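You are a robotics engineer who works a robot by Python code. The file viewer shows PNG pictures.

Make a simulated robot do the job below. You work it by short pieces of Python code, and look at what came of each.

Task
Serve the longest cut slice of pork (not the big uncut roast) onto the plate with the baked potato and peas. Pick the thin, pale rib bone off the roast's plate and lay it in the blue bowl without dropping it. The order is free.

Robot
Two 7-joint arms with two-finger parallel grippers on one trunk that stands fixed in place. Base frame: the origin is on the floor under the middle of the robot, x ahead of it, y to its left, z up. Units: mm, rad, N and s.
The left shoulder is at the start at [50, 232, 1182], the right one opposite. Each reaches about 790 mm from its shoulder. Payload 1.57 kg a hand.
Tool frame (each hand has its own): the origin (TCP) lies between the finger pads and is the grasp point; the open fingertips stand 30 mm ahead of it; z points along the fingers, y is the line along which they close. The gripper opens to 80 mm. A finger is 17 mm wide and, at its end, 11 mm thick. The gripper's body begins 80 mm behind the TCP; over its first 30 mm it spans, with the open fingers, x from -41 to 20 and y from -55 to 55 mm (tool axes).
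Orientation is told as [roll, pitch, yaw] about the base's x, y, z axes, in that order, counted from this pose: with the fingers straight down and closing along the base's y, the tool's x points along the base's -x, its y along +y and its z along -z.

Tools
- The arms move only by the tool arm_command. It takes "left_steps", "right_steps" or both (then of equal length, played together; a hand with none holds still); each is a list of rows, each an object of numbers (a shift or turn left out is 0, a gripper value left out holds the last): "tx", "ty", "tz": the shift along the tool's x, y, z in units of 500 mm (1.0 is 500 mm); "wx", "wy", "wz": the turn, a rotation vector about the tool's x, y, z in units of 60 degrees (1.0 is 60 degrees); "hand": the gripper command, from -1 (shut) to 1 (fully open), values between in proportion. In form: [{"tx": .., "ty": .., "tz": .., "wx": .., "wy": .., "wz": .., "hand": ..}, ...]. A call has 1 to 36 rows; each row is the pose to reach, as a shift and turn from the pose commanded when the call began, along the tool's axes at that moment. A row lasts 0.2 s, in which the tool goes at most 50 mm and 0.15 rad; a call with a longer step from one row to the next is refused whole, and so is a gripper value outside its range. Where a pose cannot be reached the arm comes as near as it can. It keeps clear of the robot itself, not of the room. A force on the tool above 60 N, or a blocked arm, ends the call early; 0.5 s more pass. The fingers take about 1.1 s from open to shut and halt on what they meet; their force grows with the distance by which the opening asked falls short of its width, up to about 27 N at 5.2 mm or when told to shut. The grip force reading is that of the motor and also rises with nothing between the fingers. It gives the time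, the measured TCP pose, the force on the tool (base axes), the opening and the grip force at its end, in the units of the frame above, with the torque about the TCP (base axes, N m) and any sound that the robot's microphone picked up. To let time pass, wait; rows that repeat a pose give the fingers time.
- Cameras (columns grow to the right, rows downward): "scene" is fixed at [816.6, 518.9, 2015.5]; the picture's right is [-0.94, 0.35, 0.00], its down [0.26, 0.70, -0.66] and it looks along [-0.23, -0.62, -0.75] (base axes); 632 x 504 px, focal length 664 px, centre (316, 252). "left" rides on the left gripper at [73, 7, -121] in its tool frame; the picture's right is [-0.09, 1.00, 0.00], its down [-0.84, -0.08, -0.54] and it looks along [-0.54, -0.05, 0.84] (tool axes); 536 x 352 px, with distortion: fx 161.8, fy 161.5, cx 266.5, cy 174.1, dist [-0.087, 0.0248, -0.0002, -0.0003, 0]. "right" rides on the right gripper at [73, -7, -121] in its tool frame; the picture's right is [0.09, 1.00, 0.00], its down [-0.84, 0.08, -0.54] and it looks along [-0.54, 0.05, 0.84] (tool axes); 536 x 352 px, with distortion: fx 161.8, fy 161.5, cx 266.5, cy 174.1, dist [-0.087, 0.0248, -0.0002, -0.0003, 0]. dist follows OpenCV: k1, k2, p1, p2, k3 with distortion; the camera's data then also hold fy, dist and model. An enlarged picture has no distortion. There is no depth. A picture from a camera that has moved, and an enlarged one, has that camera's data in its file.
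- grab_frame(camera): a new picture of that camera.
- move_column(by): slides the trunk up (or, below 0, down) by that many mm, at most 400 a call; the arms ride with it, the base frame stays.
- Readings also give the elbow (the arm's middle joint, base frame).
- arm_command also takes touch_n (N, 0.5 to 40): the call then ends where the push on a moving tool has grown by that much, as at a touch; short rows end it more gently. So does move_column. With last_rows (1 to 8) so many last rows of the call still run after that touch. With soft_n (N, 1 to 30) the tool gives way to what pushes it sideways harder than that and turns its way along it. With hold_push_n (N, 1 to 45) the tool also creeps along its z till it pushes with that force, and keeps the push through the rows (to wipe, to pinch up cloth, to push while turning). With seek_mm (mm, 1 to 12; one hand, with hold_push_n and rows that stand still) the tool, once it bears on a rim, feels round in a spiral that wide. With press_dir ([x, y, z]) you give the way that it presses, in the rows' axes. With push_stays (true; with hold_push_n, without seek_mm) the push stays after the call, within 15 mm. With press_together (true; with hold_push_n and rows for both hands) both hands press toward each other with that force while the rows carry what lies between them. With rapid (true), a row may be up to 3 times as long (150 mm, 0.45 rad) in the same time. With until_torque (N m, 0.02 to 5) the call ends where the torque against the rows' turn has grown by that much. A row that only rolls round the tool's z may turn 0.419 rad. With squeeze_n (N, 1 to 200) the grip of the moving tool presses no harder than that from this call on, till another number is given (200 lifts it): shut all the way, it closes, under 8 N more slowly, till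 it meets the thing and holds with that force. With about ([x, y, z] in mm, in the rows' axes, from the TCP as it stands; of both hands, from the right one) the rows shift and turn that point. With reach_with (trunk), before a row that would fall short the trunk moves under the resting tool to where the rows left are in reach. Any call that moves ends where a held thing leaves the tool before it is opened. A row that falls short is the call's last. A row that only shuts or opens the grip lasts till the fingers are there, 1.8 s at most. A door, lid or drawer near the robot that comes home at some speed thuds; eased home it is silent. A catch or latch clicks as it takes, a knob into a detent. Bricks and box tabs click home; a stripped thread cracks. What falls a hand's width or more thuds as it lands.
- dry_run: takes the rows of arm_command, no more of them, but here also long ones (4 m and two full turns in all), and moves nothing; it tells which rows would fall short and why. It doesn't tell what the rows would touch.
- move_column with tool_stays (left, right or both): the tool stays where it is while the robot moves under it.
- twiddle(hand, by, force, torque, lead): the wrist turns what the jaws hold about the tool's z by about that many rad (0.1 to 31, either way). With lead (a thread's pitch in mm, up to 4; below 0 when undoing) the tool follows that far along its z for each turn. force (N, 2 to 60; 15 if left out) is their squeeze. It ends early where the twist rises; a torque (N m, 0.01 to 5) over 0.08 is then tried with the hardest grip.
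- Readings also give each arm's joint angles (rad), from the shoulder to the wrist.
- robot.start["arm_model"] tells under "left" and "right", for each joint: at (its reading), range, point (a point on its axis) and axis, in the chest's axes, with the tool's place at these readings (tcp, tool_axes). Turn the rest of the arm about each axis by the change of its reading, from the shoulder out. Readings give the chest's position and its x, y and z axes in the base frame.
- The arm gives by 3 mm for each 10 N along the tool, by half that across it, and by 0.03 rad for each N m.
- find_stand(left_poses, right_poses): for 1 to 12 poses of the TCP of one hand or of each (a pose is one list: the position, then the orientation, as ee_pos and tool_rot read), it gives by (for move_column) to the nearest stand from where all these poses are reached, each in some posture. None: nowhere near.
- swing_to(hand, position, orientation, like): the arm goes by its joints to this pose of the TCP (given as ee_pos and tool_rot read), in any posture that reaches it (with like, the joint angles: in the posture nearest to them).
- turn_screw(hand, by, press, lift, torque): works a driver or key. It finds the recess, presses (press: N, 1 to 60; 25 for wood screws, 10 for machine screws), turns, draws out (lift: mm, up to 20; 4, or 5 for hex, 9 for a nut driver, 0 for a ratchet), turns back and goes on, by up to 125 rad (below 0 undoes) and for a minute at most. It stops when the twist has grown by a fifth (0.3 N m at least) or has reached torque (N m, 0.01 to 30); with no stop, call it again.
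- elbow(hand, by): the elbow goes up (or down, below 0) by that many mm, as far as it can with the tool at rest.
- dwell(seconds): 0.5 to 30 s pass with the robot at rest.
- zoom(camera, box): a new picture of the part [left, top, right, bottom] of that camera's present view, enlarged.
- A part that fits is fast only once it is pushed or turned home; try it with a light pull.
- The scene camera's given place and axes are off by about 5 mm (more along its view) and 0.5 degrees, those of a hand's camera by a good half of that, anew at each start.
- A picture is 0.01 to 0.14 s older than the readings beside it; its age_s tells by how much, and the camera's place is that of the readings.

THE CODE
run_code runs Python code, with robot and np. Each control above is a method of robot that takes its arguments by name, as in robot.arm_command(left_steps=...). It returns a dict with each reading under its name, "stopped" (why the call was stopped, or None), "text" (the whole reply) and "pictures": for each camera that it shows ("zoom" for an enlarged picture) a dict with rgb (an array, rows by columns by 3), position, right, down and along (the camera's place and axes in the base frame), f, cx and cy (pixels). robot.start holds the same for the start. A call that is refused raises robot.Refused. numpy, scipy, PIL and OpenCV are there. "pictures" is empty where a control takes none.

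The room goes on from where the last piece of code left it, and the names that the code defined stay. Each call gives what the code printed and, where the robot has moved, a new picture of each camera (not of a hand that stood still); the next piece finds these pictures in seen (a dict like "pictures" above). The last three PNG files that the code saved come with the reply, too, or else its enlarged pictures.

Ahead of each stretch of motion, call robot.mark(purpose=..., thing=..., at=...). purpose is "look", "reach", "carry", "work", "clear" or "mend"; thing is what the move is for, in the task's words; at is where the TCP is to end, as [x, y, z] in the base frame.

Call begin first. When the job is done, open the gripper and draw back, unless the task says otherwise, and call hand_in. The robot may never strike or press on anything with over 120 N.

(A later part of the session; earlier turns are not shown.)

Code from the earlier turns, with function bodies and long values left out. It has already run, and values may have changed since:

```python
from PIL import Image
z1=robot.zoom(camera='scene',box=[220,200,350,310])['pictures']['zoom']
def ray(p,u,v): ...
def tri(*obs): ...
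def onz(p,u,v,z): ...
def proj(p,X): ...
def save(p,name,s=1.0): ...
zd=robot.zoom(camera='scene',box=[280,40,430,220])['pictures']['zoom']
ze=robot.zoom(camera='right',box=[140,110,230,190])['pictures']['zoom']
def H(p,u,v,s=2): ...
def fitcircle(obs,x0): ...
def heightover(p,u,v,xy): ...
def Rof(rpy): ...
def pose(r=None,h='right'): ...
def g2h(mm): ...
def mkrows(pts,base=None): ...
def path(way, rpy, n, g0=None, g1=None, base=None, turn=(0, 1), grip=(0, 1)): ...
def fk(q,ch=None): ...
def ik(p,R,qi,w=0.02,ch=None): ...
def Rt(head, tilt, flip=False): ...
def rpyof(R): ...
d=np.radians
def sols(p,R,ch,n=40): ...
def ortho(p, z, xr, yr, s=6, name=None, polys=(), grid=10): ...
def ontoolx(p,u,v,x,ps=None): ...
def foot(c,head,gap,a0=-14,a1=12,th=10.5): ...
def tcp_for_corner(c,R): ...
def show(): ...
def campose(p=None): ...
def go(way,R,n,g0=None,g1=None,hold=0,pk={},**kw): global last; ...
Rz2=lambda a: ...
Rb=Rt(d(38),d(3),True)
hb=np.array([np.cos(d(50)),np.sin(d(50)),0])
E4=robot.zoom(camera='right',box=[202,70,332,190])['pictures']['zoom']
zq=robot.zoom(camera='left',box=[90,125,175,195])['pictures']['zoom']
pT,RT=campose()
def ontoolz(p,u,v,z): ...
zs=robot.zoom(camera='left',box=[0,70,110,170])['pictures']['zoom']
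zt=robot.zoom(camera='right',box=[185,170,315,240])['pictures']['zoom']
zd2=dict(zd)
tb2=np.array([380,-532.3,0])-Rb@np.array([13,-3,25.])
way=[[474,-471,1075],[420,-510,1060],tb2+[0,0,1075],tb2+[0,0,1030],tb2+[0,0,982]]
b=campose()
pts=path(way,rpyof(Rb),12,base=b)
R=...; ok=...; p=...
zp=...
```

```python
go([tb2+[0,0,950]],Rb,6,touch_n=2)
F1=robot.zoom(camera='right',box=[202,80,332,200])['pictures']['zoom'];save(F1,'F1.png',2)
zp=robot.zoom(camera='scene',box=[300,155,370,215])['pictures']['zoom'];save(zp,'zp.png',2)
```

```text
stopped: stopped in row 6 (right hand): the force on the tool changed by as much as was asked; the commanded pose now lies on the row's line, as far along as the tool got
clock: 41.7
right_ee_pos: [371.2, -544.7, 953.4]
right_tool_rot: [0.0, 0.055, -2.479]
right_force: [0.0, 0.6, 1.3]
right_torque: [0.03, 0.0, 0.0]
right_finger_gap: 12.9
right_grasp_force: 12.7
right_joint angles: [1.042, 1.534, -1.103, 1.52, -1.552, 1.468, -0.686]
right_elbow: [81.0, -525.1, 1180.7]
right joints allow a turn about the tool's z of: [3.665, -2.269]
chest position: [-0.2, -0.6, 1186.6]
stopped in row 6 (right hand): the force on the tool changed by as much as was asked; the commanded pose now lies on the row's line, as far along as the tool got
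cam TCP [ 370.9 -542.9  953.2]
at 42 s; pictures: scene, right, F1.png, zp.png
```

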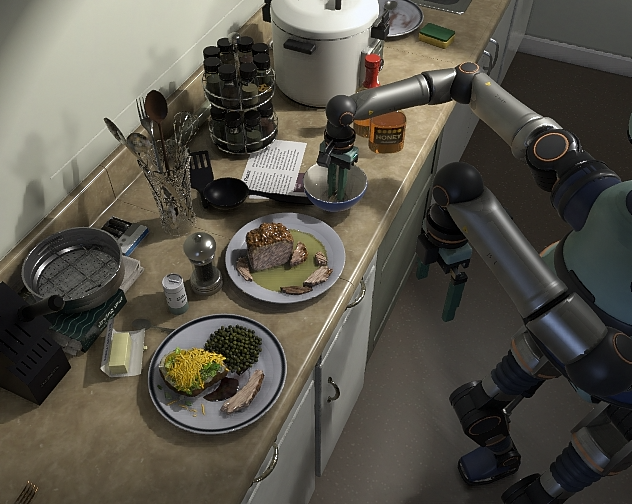

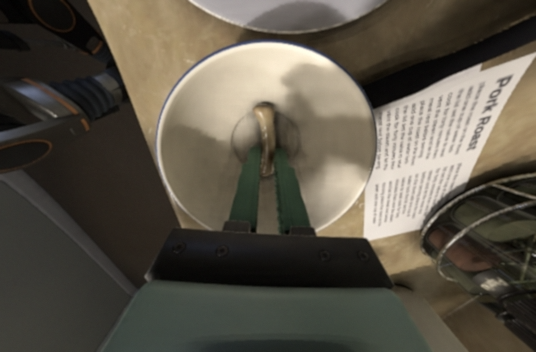

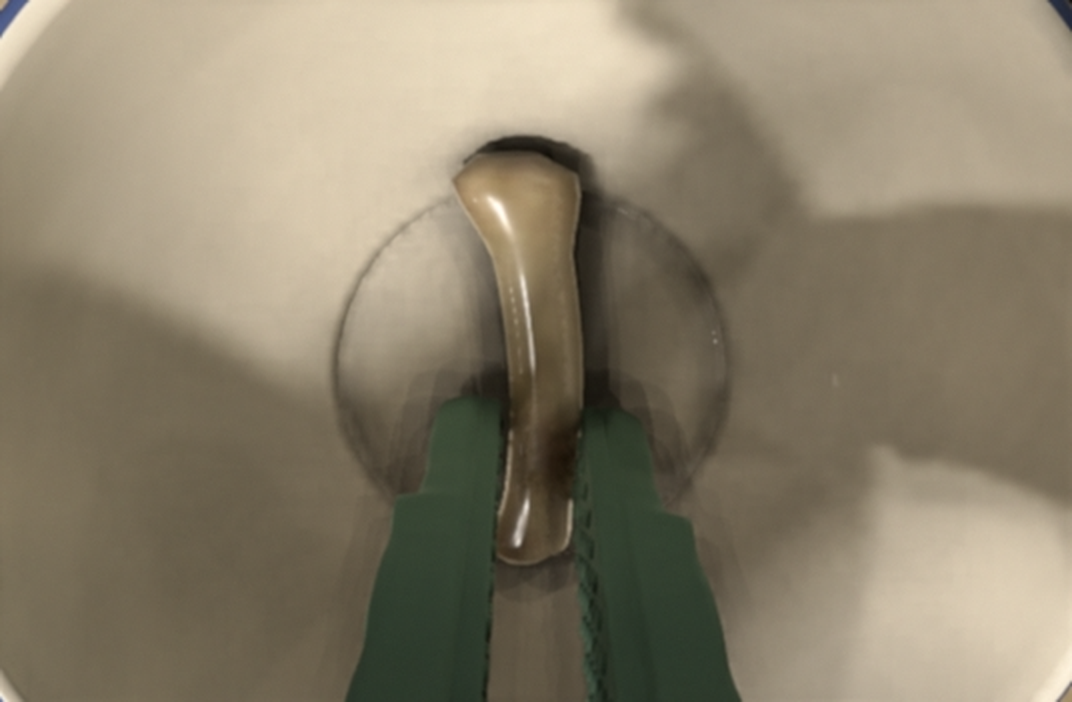

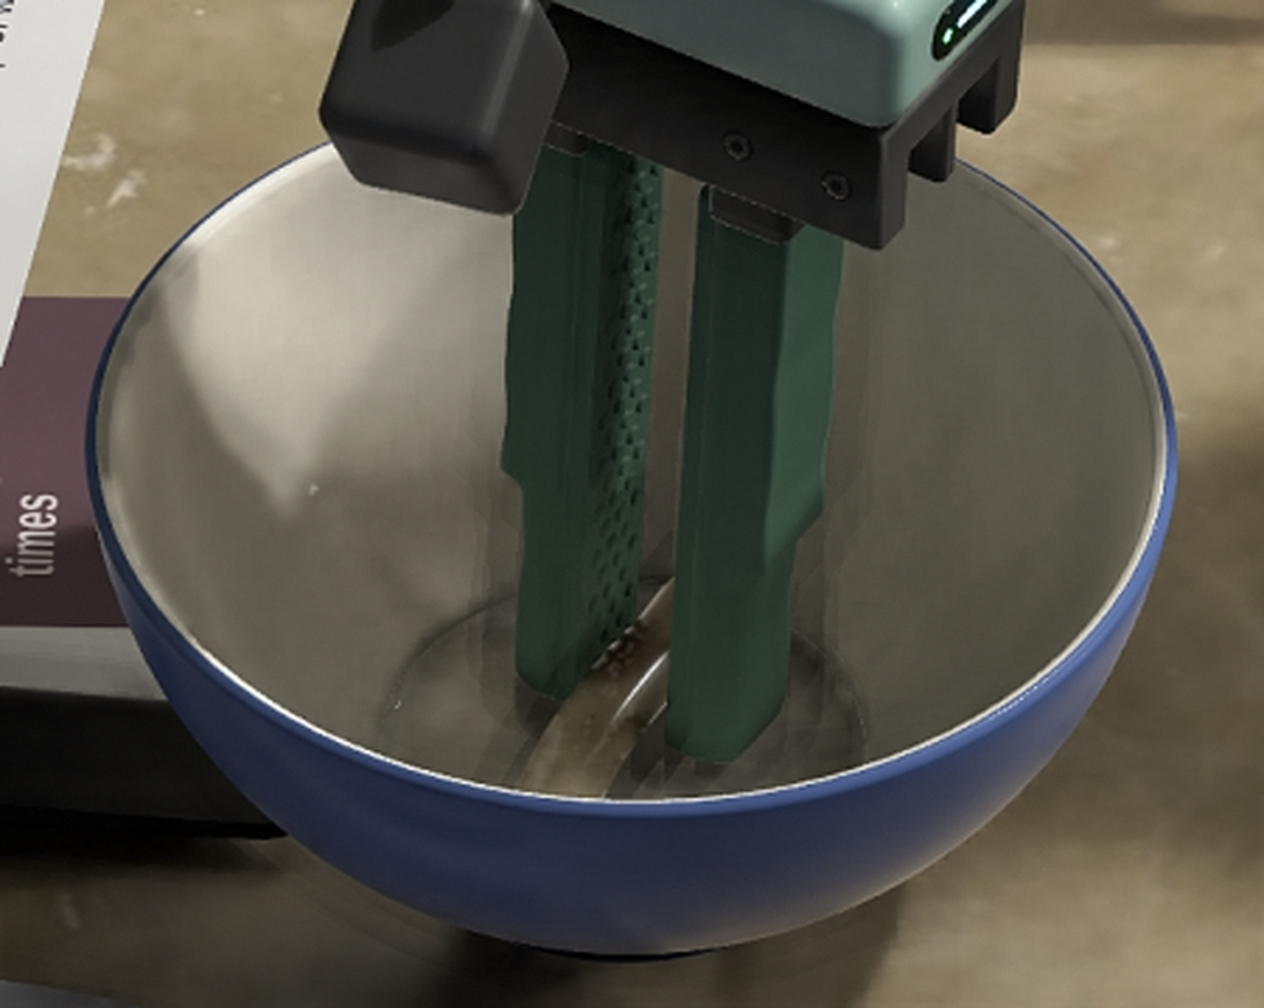

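```python
b=campose();p,R=b
Re=Rt(d(38),d(14),True)
pts=[(p+[0,0,0.5],R,24),(p+[0,0,1],R,24),(p+[0,0,1.5],R,24)]+path([p+[0,0,70],p+[0,5,120],[372,-500,1110]],rpyof(Re),9,24,80,base=b,turn=(0.4,1),grip=(0.45,0.9))
pts+=[pts[-1]]
dr=robot.dry_run(right_steps=mkrows(pts,b))['text'];print(dr)
if 'every row' in dr:
    robot.mark(purpose='clear',thing='rib bone',at=[372,-500,1110])
    last=robot.arm_command(right_steps=mkrows(pts,b));show()
F0=robot.grab_frame(camera='right')['pictures']['right'];c=proj(F0,[380,-532,940])
F2=robot.zoom(camera='right',box=[int(c[0]-60),int(c[1]-50),int(c[0]+60),int(c[1]+50)])['pictures']['zoom'];save(F2,'F2.png',1.5)
zp=robot.zoom(camera='scene',box=[130,150,400,440])['pictures']['zoom'];save(zp,'zp.png',2)
z9=robot.zoom(camera='scene',box=[220,200,350,310])['pictures']['zoom']
Image.fromarray(np.hstack([z1['rgb'],z9['rgb']])).save('cmp.png')
```

```text
every row is in reach
stopped: None
clock: 44.7
right_ee_pos: [373.7, -499.1, 1108.8]
right_tool_rot: [0.007, 0.24, -2.477]
right_force: [0.1, 0.5, -0.8]
right_torque: [0.0, 0.03, -0.01]
right_finger_gap: 80.0
right_grasp_force: 0.1
right_joint angles: [1.267, 1.546, -0.833, 1.613, -1.428, 1.799, -0.555]
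right_elbow: [74.1, -525.8, 1192.5]
right joints allow a turn about the tool's z of: [3.491, -2.443]
chest position: [-0.3, -0.5, 1186.6]
at 45 s; pictures: scene, right, F2.png, zp.png, cmp.png
```

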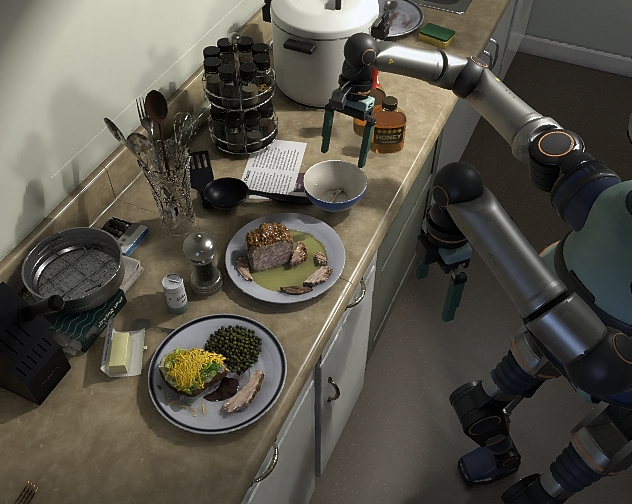

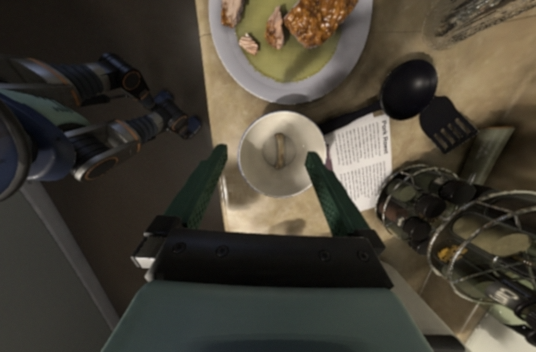

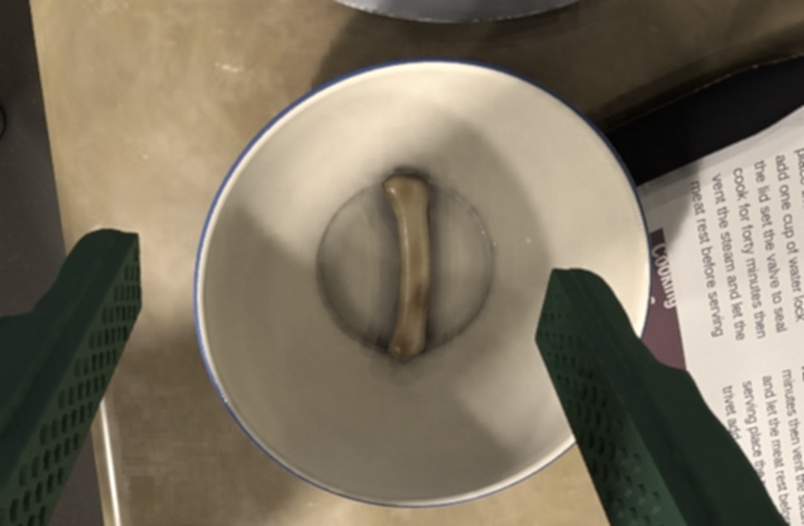

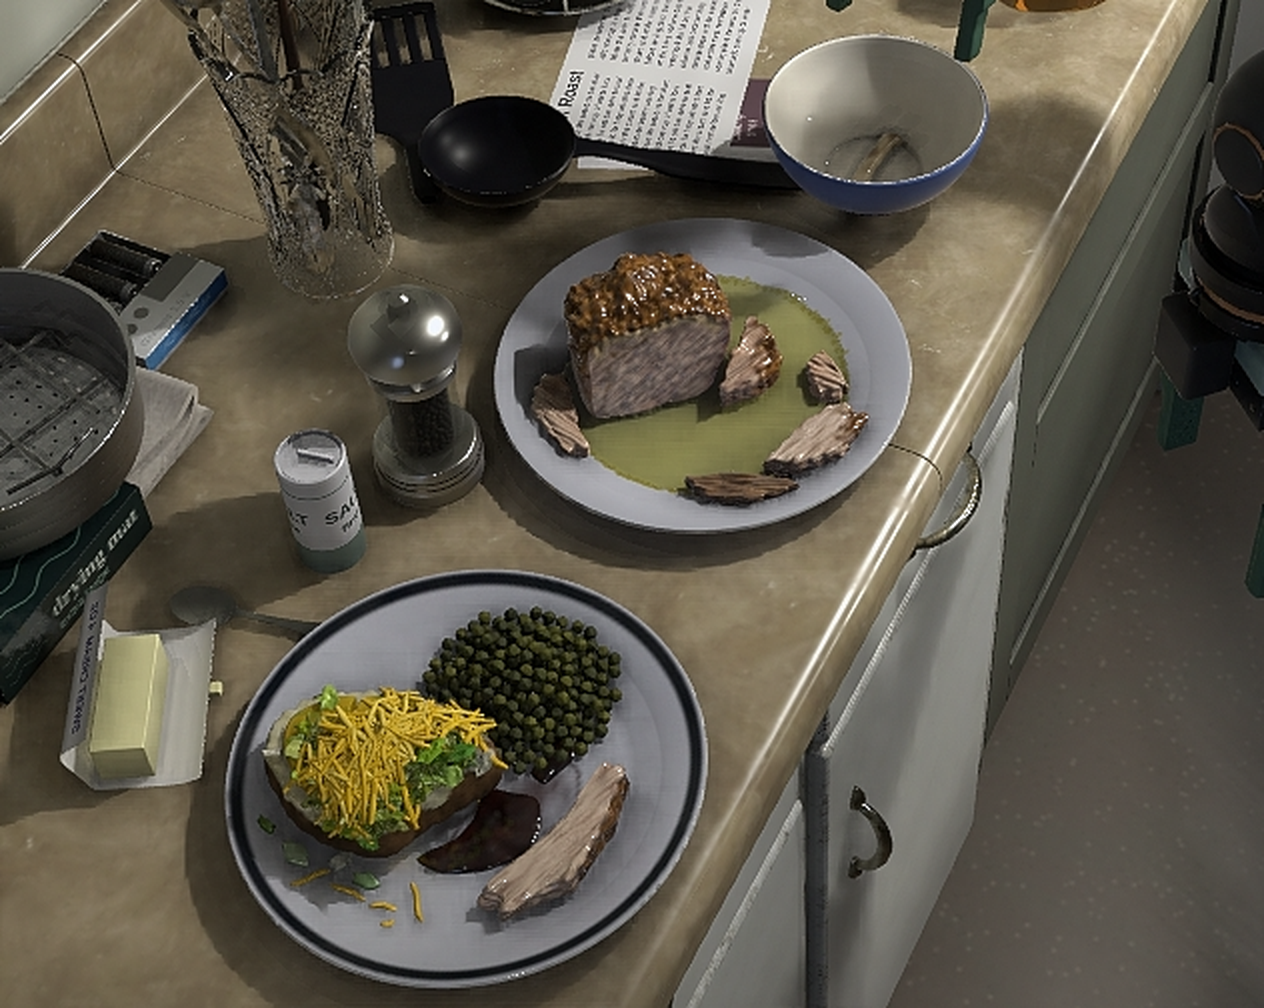

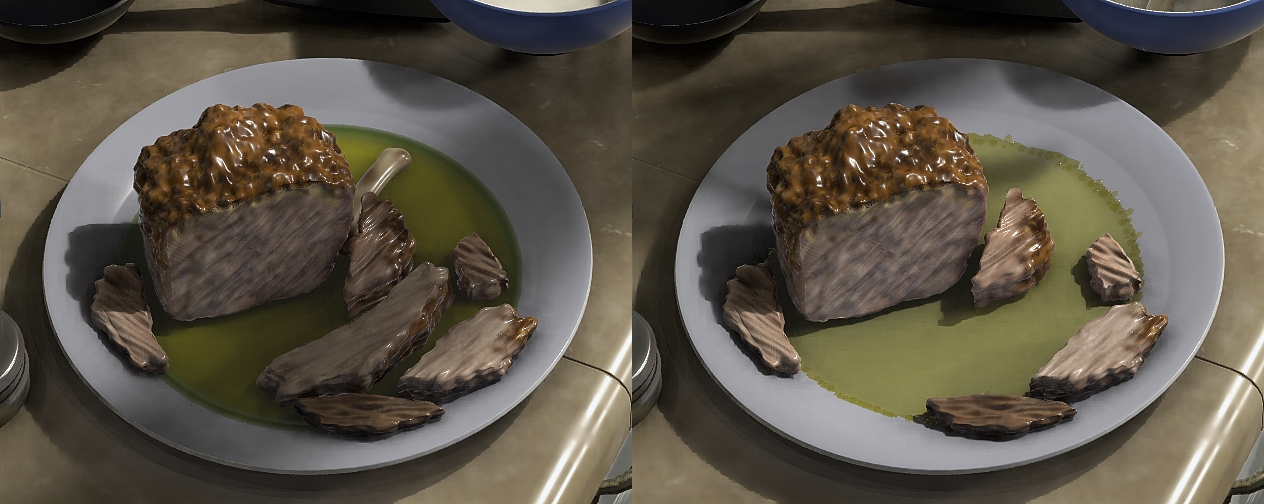

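Request:
hand_in()

```text
Handed in.
```

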